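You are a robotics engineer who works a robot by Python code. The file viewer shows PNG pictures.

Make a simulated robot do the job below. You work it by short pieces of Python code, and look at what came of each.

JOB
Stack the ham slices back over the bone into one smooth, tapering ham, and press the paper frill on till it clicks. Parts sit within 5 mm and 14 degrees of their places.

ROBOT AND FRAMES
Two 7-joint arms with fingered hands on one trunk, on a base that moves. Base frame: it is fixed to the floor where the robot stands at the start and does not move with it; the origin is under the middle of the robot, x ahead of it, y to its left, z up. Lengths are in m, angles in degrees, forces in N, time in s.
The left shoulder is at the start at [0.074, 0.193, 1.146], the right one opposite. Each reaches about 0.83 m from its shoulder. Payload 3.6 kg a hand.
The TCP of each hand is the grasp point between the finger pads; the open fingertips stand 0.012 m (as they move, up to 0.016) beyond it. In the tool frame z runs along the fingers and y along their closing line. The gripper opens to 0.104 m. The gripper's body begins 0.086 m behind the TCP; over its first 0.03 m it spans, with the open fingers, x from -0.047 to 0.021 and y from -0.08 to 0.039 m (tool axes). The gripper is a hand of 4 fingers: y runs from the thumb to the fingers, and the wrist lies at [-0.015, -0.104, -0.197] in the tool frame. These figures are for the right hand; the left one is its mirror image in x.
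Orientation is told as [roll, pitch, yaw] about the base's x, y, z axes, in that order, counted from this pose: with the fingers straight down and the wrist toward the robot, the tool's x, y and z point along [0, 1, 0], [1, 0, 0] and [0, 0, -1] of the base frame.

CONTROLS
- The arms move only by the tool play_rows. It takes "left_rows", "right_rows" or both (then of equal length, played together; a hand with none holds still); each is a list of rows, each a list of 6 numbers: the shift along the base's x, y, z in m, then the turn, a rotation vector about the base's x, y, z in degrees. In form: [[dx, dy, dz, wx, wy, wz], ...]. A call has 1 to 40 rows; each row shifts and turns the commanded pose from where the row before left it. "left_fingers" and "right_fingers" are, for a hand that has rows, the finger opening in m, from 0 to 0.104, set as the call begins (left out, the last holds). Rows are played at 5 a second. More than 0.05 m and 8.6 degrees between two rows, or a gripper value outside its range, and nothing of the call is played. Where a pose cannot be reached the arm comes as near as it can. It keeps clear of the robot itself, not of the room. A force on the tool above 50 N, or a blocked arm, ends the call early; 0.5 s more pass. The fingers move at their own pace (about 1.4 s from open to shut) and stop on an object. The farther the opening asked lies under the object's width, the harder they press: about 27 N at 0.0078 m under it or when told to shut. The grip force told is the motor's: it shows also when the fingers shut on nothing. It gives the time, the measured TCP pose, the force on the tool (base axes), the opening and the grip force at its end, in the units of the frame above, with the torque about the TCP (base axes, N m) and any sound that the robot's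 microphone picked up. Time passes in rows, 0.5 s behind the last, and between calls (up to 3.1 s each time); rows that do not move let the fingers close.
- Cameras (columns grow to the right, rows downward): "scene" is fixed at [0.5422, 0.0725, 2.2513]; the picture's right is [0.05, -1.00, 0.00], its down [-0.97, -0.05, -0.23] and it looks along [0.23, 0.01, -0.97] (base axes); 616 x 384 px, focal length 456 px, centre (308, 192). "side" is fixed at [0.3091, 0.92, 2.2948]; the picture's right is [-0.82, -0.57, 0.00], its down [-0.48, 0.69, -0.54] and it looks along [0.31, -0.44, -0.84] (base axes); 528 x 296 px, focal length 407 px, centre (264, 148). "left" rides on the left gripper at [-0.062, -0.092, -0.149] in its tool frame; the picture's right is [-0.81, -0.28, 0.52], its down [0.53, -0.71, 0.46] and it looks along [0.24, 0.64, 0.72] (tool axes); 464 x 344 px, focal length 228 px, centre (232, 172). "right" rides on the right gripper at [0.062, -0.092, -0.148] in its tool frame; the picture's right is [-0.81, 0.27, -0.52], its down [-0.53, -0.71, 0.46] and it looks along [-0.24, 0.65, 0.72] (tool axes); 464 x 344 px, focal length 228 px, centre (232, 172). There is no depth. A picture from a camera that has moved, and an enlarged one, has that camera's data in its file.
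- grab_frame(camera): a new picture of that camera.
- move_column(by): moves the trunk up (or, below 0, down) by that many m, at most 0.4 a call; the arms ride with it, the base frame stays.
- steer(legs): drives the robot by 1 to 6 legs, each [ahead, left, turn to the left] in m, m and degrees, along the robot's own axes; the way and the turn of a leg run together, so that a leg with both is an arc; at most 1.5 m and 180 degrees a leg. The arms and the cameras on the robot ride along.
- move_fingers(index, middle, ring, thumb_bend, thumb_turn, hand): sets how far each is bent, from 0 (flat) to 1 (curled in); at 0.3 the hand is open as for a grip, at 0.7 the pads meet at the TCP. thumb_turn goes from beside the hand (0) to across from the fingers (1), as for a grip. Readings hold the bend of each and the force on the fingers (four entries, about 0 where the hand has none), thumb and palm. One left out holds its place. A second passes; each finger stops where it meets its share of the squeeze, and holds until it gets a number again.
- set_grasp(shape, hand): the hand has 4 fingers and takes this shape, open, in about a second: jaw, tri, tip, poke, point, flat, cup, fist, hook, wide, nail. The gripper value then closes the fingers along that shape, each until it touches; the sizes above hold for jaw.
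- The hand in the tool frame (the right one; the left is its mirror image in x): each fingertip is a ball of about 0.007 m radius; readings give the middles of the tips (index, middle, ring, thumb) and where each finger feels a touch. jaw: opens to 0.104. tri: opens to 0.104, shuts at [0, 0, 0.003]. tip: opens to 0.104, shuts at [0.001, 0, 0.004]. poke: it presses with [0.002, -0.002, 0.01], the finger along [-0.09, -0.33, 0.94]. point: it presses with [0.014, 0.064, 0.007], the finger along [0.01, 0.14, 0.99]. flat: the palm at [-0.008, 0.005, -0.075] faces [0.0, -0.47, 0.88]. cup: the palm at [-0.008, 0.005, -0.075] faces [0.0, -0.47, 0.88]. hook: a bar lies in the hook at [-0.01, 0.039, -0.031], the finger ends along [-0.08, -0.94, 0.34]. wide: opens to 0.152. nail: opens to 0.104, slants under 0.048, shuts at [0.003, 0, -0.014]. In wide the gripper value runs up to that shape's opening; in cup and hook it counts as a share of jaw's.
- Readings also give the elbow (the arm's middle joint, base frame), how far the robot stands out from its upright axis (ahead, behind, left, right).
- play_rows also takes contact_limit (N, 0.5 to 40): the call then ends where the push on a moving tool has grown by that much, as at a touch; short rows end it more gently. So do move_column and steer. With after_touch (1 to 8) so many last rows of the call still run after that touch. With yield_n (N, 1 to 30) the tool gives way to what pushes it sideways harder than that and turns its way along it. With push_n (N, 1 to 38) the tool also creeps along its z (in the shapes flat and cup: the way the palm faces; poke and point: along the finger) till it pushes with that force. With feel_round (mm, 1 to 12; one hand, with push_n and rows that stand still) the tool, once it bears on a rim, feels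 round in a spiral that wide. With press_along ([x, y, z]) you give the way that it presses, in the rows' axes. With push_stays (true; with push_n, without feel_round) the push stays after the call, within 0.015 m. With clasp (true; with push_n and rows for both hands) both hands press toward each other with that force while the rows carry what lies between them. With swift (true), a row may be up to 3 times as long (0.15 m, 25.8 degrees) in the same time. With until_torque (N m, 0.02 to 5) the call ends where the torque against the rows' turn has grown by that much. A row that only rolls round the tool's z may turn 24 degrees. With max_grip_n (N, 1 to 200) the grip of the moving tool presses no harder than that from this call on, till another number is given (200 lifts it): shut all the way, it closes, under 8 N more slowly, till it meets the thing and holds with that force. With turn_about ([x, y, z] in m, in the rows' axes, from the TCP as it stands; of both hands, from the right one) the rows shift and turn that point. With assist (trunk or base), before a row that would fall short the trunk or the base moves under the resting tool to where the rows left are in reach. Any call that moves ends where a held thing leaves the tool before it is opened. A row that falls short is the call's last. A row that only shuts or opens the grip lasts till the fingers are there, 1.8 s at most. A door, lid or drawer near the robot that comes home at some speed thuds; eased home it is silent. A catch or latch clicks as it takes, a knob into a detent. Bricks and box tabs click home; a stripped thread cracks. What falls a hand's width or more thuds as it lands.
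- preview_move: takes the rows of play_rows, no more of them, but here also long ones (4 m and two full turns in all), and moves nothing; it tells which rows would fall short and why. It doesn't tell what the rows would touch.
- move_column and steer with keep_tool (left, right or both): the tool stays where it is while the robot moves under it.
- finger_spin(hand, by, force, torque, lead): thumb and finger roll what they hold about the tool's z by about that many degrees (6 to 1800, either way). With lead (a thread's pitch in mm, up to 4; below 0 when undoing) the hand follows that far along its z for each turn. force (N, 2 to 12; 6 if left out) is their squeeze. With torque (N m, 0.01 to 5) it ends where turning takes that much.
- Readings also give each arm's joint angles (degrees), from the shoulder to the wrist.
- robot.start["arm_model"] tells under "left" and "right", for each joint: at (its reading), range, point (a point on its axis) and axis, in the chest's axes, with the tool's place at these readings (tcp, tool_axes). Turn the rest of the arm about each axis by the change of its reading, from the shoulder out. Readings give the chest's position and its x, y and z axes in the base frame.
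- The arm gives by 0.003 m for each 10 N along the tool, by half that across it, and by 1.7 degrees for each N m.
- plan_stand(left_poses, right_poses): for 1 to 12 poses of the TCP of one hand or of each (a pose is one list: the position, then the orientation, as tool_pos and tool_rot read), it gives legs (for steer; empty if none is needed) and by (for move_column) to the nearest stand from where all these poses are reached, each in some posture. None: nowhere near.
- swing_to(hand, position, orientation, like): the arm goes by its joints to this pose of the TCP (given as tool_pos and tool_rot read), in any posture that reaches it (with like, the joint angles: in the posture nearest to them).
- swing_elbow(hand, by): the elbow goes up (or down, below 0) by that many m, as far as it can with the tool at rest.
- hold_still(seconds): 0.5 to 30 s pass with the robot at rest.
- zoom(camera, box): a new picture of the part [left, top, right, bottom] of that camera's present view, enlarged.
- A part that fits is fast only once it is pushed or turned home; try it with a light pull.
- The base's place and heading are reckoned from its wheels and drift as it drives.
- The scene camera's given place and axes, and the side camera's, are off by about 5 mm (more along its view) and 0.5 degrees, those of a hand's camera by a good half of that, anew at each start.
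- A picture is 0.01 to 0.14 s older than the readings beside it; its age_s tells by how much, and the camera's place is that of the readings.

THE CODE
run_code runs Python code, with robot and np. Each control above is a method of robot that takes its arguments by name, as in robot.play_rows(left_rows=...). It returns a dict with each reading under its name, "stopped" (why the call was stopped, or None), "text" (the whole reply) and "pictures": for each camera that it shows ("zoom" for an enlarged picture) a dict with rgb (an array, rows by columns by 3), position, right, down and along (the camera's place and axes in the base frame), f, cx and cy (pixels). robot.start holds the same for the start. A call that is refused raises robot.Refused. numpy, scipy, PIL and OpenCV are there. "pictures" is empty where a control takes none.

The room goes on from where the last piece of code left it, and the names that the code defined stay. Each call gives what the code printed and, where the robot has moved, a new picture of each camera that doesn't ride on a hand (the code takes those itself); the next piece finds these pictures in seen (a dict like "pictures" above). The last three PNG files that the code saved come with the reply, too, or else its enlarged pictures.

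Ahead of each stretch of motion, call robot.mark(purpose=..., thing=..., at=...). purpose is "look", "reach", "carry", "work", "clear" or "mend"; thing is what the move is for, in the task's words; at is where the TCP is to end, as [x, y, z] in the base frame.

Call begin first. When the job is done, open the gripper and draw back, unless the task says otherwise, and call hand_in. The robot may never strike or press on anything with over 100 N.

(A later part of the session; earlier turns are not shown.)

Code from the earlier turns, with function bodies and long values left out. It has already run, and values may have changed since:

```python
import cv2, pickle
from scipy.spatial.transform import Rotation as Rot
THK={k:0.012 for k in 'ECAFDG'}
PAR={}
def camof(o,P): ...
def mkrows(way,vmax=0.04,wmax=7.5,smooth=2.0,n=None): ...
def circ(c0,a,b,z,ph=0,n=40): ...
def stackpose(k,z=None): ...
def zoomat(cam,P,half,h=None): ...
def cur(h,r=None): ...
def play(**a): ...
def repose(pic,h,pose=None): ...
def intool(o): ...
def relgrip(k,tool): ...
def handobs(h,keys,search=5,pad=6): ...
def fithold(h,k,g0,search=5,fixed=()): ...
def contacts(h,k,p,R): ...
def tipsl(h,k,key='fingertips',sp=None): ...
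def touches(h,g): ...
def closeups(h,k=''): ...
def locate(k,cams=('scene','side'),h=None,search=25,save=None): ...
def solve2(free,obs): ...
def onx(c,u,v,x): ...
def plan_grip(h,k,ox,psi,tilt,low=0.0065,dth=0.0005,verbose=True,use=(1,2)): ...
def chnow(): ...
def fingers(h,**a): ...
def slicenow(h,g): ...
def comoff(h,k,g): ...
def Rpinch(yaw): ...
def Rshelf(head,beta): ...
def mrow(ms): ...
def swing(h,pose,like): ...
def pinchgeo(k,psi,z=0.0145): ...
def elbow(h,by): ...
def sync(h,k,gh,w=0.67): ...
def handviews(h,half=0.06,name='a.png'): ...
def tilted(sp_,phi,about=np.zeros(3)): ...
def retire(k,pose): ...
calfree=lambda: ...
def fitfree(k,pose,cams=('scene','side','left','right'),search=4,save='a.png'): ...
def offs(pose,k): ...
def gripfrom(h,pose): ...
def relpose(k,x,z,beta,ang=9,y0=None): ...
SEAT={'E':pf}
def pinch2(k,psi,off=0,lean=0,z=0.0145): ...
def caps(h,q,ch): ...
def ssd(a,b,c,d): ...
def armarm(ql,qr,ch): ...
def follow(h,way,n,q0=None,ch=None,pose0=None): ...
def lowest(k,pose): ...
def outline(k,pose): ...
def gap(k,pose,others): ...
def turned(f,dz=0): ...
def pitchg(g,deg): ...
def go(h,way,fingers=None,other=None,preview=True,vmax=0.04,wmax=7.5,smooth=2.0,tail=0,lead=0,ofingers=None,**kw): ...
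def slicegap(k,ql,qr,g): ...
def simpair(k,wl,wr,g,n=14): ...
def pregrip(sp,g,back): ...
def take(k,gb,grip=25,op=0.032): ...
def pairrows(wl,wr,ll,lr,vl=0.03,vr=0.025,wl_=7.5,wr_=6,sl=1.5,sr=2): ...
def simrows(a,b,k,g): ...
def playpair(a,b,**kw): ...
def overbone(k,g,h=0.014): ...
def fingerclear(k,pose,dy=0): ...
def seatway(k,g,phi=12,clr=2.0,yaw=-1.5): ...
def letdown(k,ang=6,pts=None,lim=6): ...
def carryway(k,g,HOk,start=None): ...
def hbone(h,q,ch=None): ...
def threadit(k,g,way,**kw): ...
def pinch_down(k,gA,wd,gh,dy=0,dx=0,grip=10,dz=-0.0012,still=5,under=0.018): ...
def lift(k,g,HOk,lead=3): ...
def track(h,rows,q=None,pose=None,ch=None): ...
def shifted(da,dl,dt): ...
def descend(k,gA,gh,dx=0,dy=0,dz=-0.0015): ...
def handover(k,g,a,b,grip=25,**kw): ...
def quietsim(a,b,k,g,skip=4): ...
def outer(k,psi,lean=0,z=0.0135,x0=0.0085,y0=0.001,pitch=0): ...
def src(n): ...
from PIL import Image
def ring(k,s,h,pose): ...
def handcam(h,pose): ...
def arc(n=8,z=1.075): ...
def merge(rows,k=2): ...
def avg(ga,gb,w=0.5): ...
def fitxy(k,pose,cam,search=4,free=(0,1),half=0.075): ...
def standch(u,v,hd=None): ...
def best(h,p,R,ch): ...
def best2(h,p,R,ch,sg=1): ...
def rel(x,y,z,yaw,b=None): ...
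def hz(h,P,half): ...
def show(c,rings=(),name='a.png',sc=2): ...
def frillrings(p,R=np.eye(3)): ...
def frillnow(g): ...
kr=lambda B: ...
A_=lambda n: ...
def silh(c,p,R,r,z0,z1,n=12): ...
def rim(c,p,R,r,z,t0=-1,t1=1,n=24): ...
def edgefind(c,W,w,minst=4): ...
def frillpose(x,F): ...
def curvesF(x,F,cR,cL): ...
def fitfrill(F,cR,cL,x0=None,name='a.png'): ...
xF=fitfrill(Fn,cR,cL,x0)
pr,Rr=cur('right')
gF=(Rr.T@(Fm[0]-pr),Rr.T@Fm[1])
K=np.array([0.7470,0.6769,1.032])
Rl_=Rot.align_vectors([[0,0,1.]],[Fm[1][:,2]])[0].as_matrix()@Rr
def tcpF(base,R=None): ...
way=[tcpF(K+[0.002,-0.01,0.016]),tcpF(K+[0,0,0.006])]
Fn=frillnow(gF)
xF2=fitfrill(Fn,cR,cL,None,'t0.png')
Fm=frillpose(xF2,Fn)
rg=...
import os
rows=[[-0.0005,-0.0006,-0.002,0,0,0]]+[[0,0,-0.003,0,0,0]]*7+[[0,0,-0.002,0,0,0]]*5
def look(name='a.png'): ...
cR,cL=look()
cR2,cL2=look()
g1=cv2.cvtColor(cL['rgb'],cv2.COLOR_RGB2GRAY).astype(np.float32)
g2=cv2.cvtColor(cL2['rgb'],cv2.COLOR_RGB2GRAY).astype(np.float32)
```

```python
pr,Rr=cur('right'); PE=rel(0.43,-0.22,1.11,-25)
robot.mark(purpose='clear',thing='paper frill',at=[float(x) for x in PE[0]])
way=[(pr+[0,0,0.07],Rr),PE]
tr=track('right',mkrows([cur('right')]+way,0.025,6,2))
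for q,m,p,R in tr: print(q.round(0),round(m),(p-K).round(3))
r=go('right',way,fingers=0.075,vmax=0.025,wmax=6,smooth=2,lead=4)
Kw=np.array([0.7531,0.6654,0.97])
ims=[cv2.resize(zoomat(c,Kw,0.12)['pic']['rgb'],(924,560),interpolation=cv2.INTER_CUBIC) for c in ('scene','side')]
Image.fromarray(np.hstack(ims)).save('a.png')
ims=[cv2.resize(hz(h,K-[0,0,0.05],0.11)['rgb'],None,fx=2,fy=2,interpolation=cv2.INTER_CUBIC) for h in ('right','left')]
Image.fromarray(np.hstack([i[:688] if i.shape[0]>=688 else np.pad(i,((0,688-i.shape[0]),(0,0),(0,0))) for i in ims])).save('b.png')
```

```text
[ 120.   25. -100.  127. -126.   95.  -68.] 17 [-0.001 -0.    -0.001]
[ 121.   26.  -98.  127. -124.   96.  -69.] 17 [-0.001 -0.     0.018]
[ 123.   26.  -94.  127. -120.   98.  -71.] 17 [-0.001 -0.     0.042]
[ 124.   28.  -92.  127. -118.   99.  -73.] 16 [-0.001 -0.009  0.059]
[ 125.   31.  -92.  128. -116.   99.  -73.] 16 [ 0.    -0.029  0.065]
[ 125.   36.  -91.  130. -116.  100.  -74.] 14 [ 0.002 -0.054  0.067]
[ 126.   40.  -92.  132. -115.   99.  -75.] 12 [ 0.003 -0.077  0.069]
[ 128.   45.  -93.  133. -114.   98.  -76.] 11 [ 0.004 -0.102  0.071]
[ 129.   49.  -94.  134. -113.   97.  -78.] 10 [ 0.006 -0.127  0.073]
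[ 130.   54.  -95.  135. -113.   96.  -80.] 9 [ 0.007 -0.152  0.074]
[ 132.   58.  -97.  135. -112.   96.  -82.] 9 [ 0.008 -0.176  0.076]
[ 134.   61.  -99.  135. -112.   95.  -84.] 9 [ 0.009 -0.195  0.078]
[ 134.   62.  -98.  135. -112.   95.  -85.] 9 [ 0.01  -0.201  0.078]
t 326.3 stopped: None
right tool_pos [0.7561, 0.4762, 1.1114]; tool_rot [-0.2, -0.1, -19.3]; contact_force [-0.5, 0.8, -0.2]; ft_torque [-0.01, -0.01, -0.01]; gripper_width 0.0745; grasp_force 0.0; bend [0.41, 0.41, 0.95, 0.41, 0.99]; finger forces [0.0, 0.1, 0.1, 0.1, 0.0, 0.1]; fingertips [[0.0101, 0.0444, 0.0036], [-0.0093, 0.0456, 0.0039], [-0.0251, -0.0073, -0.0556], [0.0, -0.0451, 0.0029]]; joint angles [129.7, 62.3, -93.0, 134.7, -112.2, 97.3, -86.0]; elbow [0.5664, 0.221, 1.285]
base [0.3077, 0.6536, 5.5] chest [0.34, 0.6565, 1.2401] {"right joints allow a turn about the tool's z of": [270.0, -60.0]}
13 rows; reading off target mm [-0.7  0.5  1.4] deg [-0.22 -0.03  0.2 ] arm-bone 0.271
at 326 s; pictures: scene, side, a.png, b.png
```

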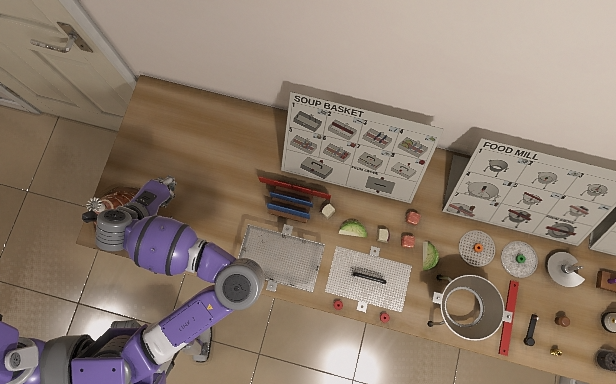

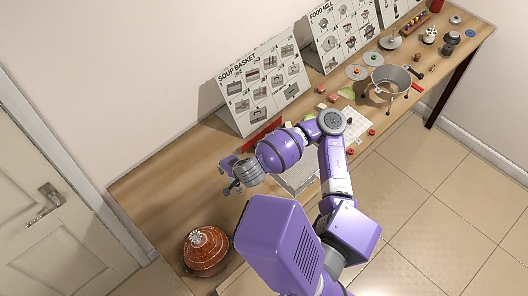

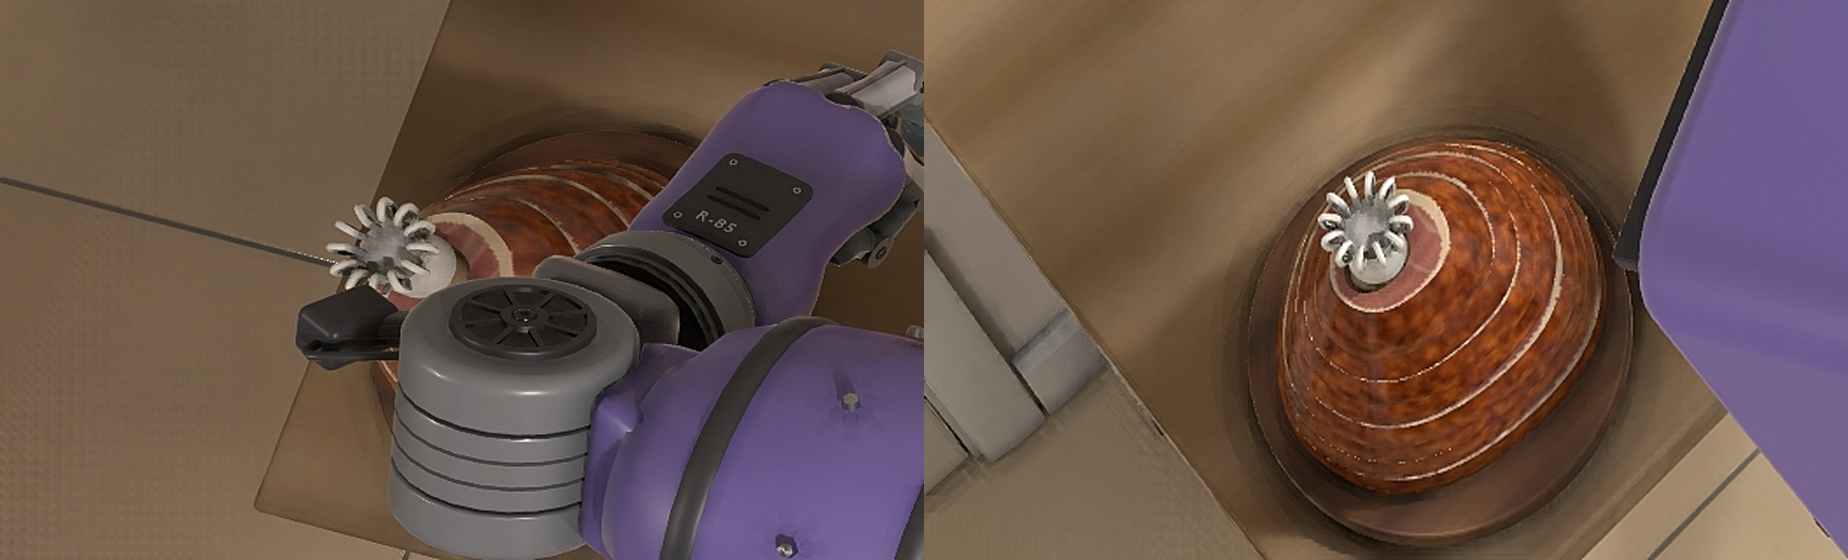

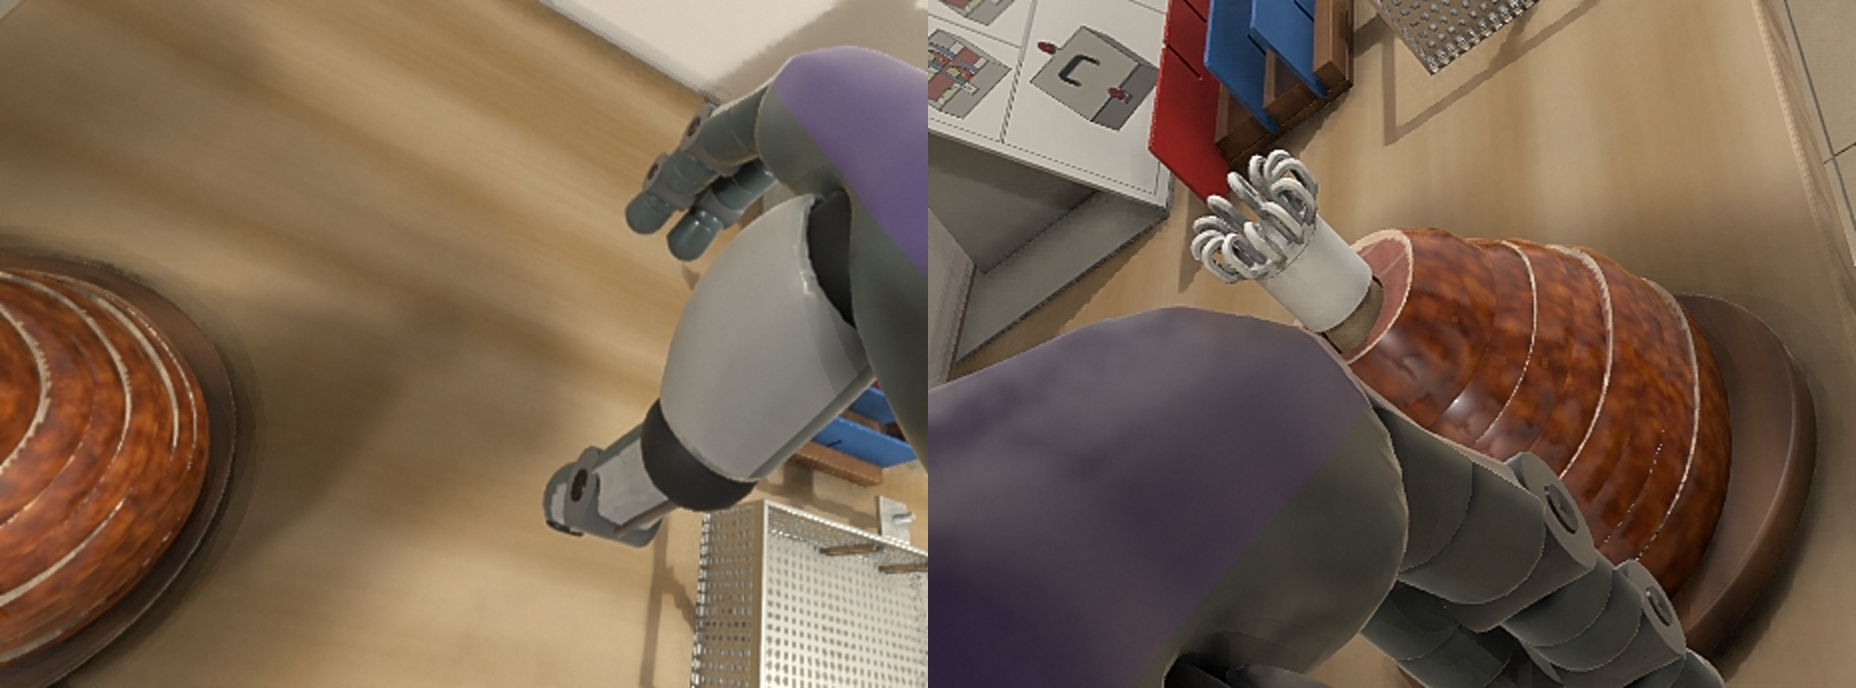

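```python
o=zoomat('side',np.array([0.7531,0.655,0.955]),0.095); c=camof(o,PAR)
rg=[]
for k in 'ECAFDGB':
    W=ring(k,1,THK[k],stackpose(k)); rg.append((W[::2],(0,255,0)))
rg.append((circ(PAR['O'],.0135,.0135,1.0085,n=24),(255,0,0))); rg.append((circ(PAR['O'],.021,.021,1.0085+.036,n=36),(0,0,255)))
show(c,rg,'a.png',sc=3)
pB=fitfree('B',SEAT['B'],cams=('scene','side'),search=2,save=None); print('B',offs(pB,'B'))
for k in 'ECAFDG': print(k,offs(SEAT[k],k))
s0=robot.start['pictures']['scene']['rgb']; s1=robot.grab_frame(camera='scene')['pictures']['scene']['rgb']
up=lambda a:cv2.resize(np.array(a,dtype=np.uint8)[80:,230:],None,fx=2.4,fy=2.4,interpolation=cv2.INTER_CUBIC)
Image.fromarray(np.hstack([up(s0),up(s1)])).save('b.png')
t0=robot.start['pictures']['side']['rgb']; t1=robot.grab_frame(camera='side')['pictures']['side']['rgb']
up2=lambda a:cv2.resize(np.array(a,dtype=np.uint8)[:200,200:],None,fx=2.8,fy=2.8,interpolation=cv2.INTER_CUBIC)
Image.fromarray(np.hstack([up2(t0),up2(t1)])).save('c.png')
```

```text
free B shift [ 0.1 -0.5 -0.8] [-0.3 -1.1 -1. ] [('scene', 'top', 33, 0.11), ('scene', 'hole', 9, 0.27), ('side', 'top', 59, 0.1), ('side', 'hole', 26, 0.18)]
B ('off bone mm', array([-0.2,  0.2, -0.3]), 'rot', array([-0.3, -1.1, -0. ]))
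E ('off bone mm', array([ 0.1,  1.1, -0. ]), 'rot', array([ 0.3, -0.1,  3.1]))
C ('off bone mm', array([0. , 1.3, 0.3]), 'rot', array([0.9, 0.6, 1.7]))
A ('off bone mm', array([ 0.4, -0.1,  0.2]), 'rot', array([-0.1,  0.1, -1.3]))
F ('off bone mm', array([0.2, 1.4, 0.8]), 'rot', array([0.1, 0.9, 3.2]))
D ('off bone mm', array([0.2, 1. , 0.2]), 'rot', array([1.5, 0.7, 0.1]))
G ('off bone mm', array([ 0.1,  1.4, -0.2]), 'rot', array([0.9, 0.5, 2.1]))
at 326 s; pictures: a.png, b.png, c.png
```

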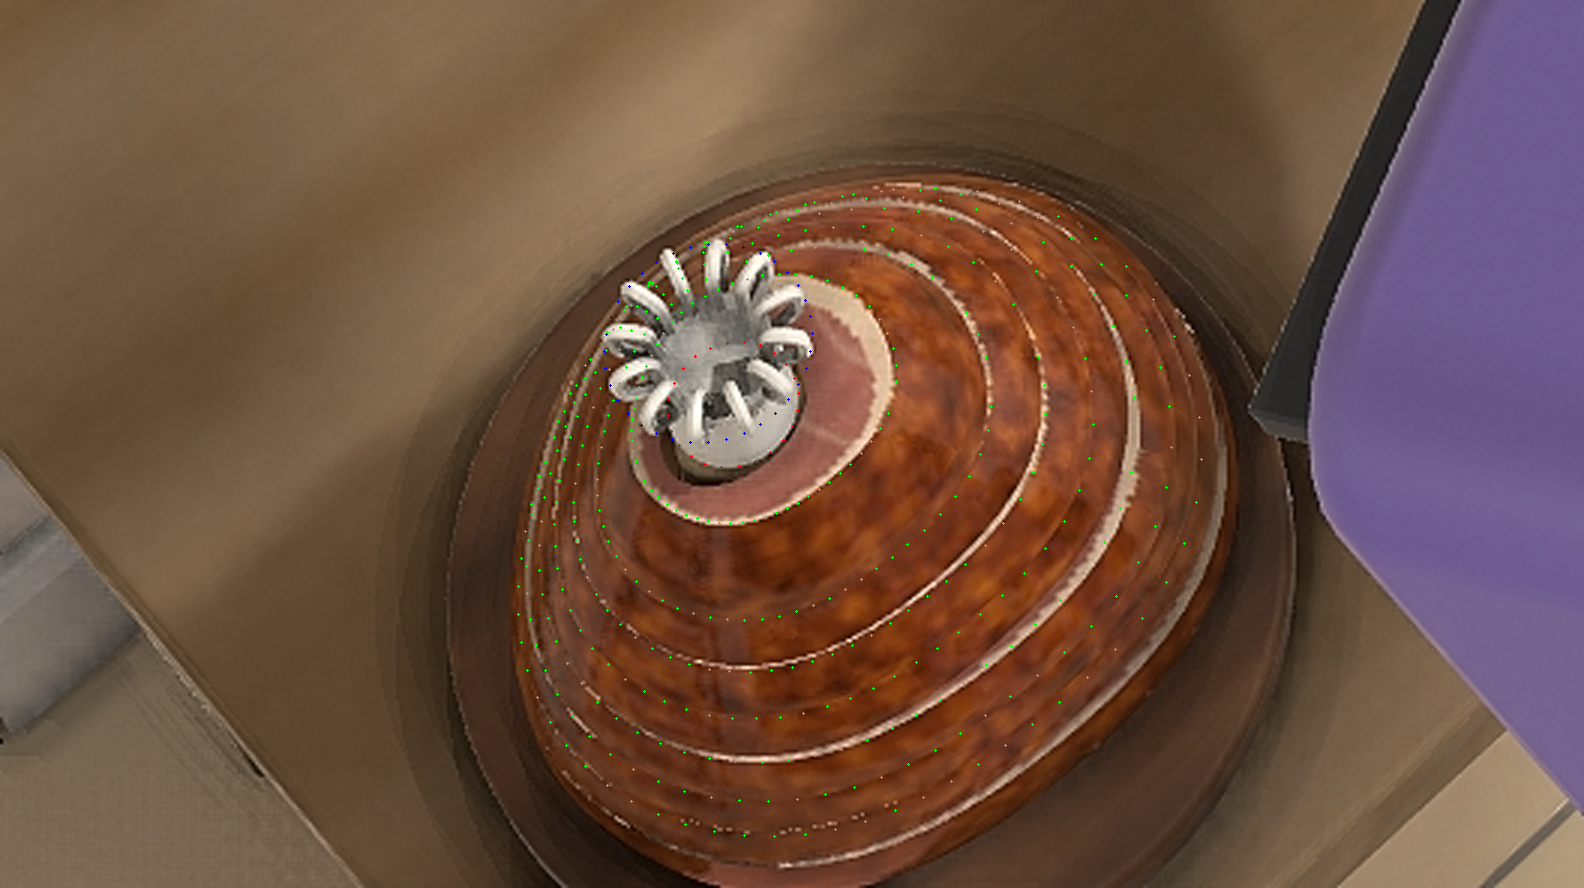

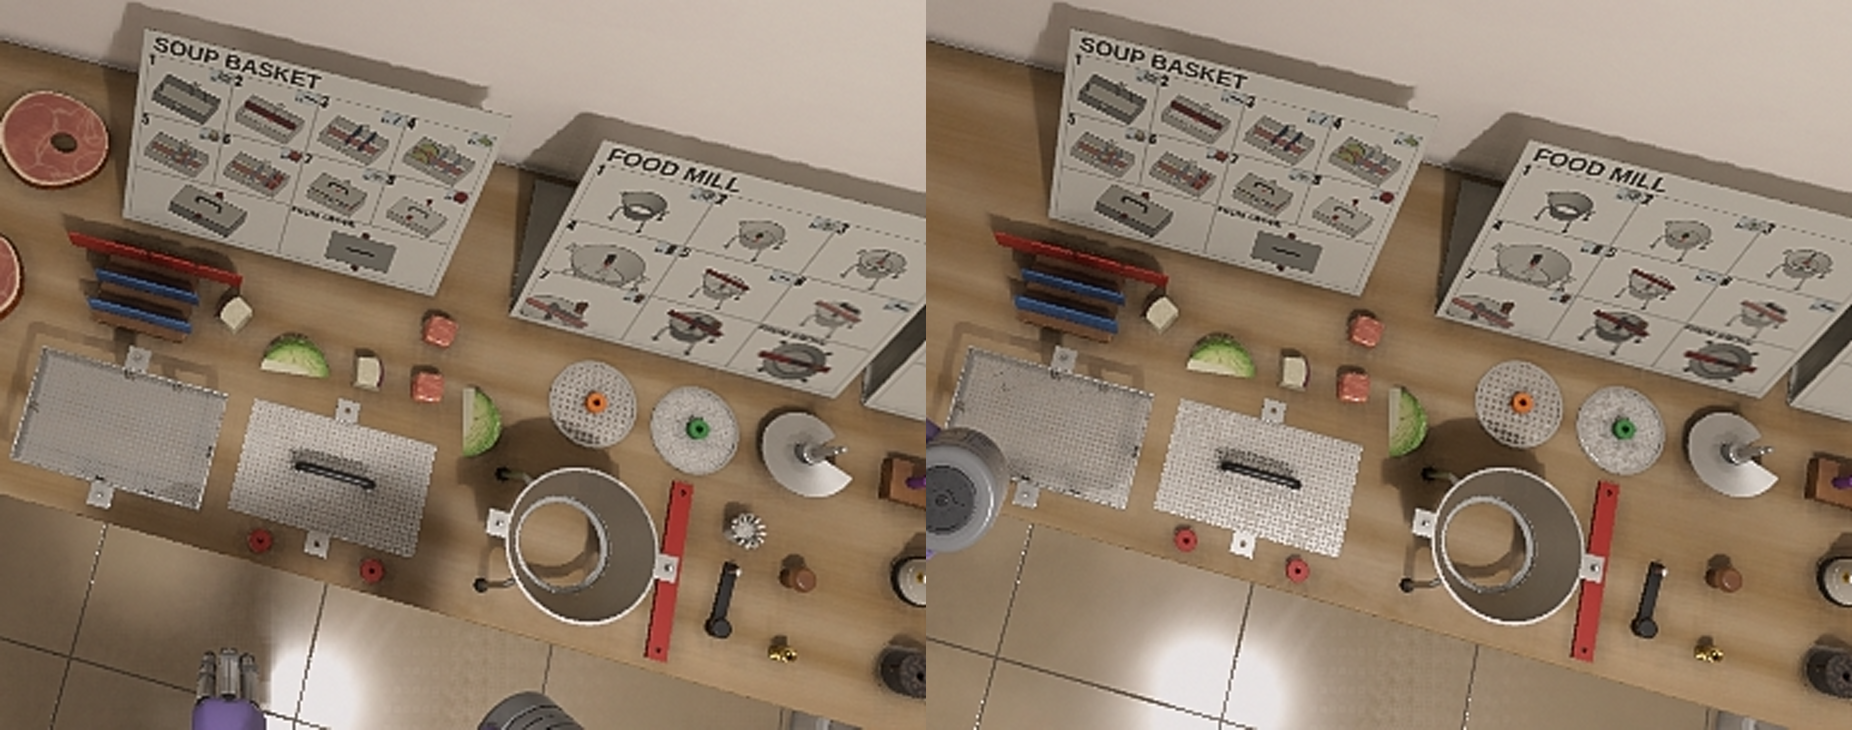

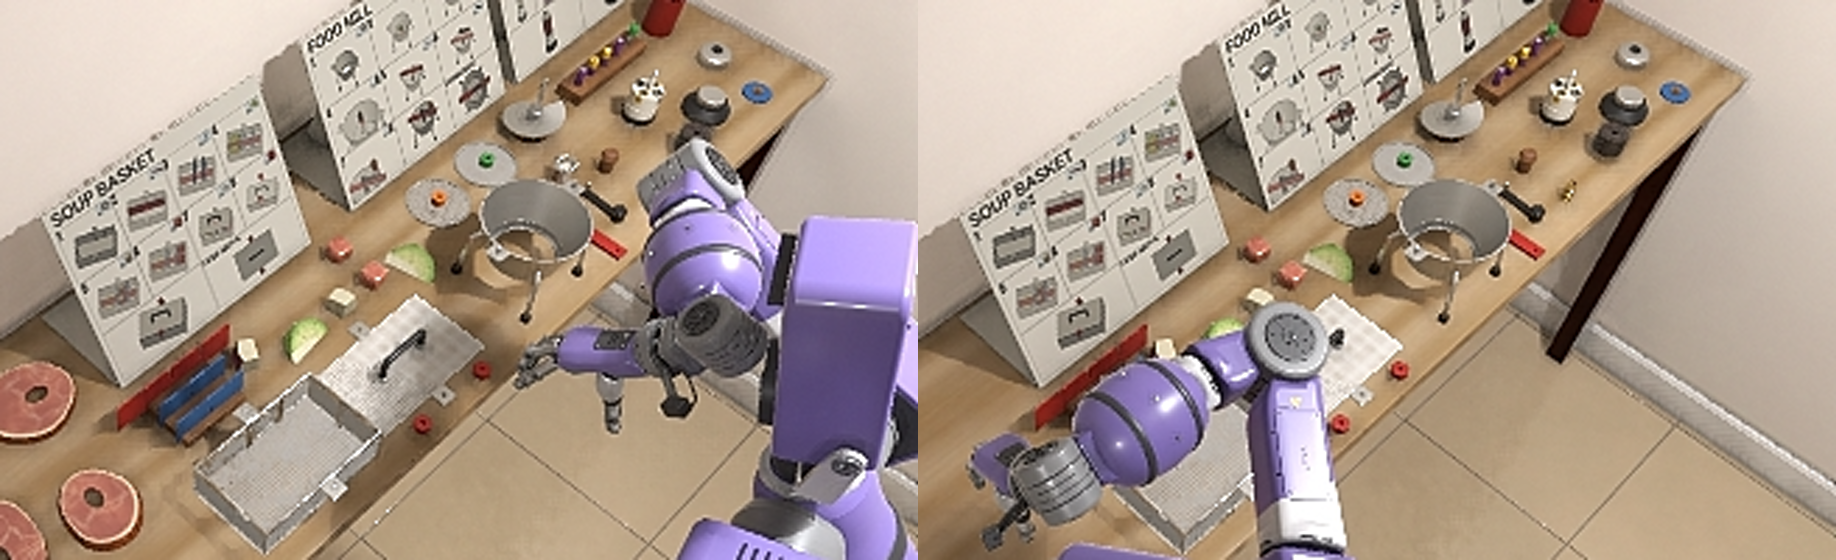

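Request:
hand_in()

```text
Handed in.
```

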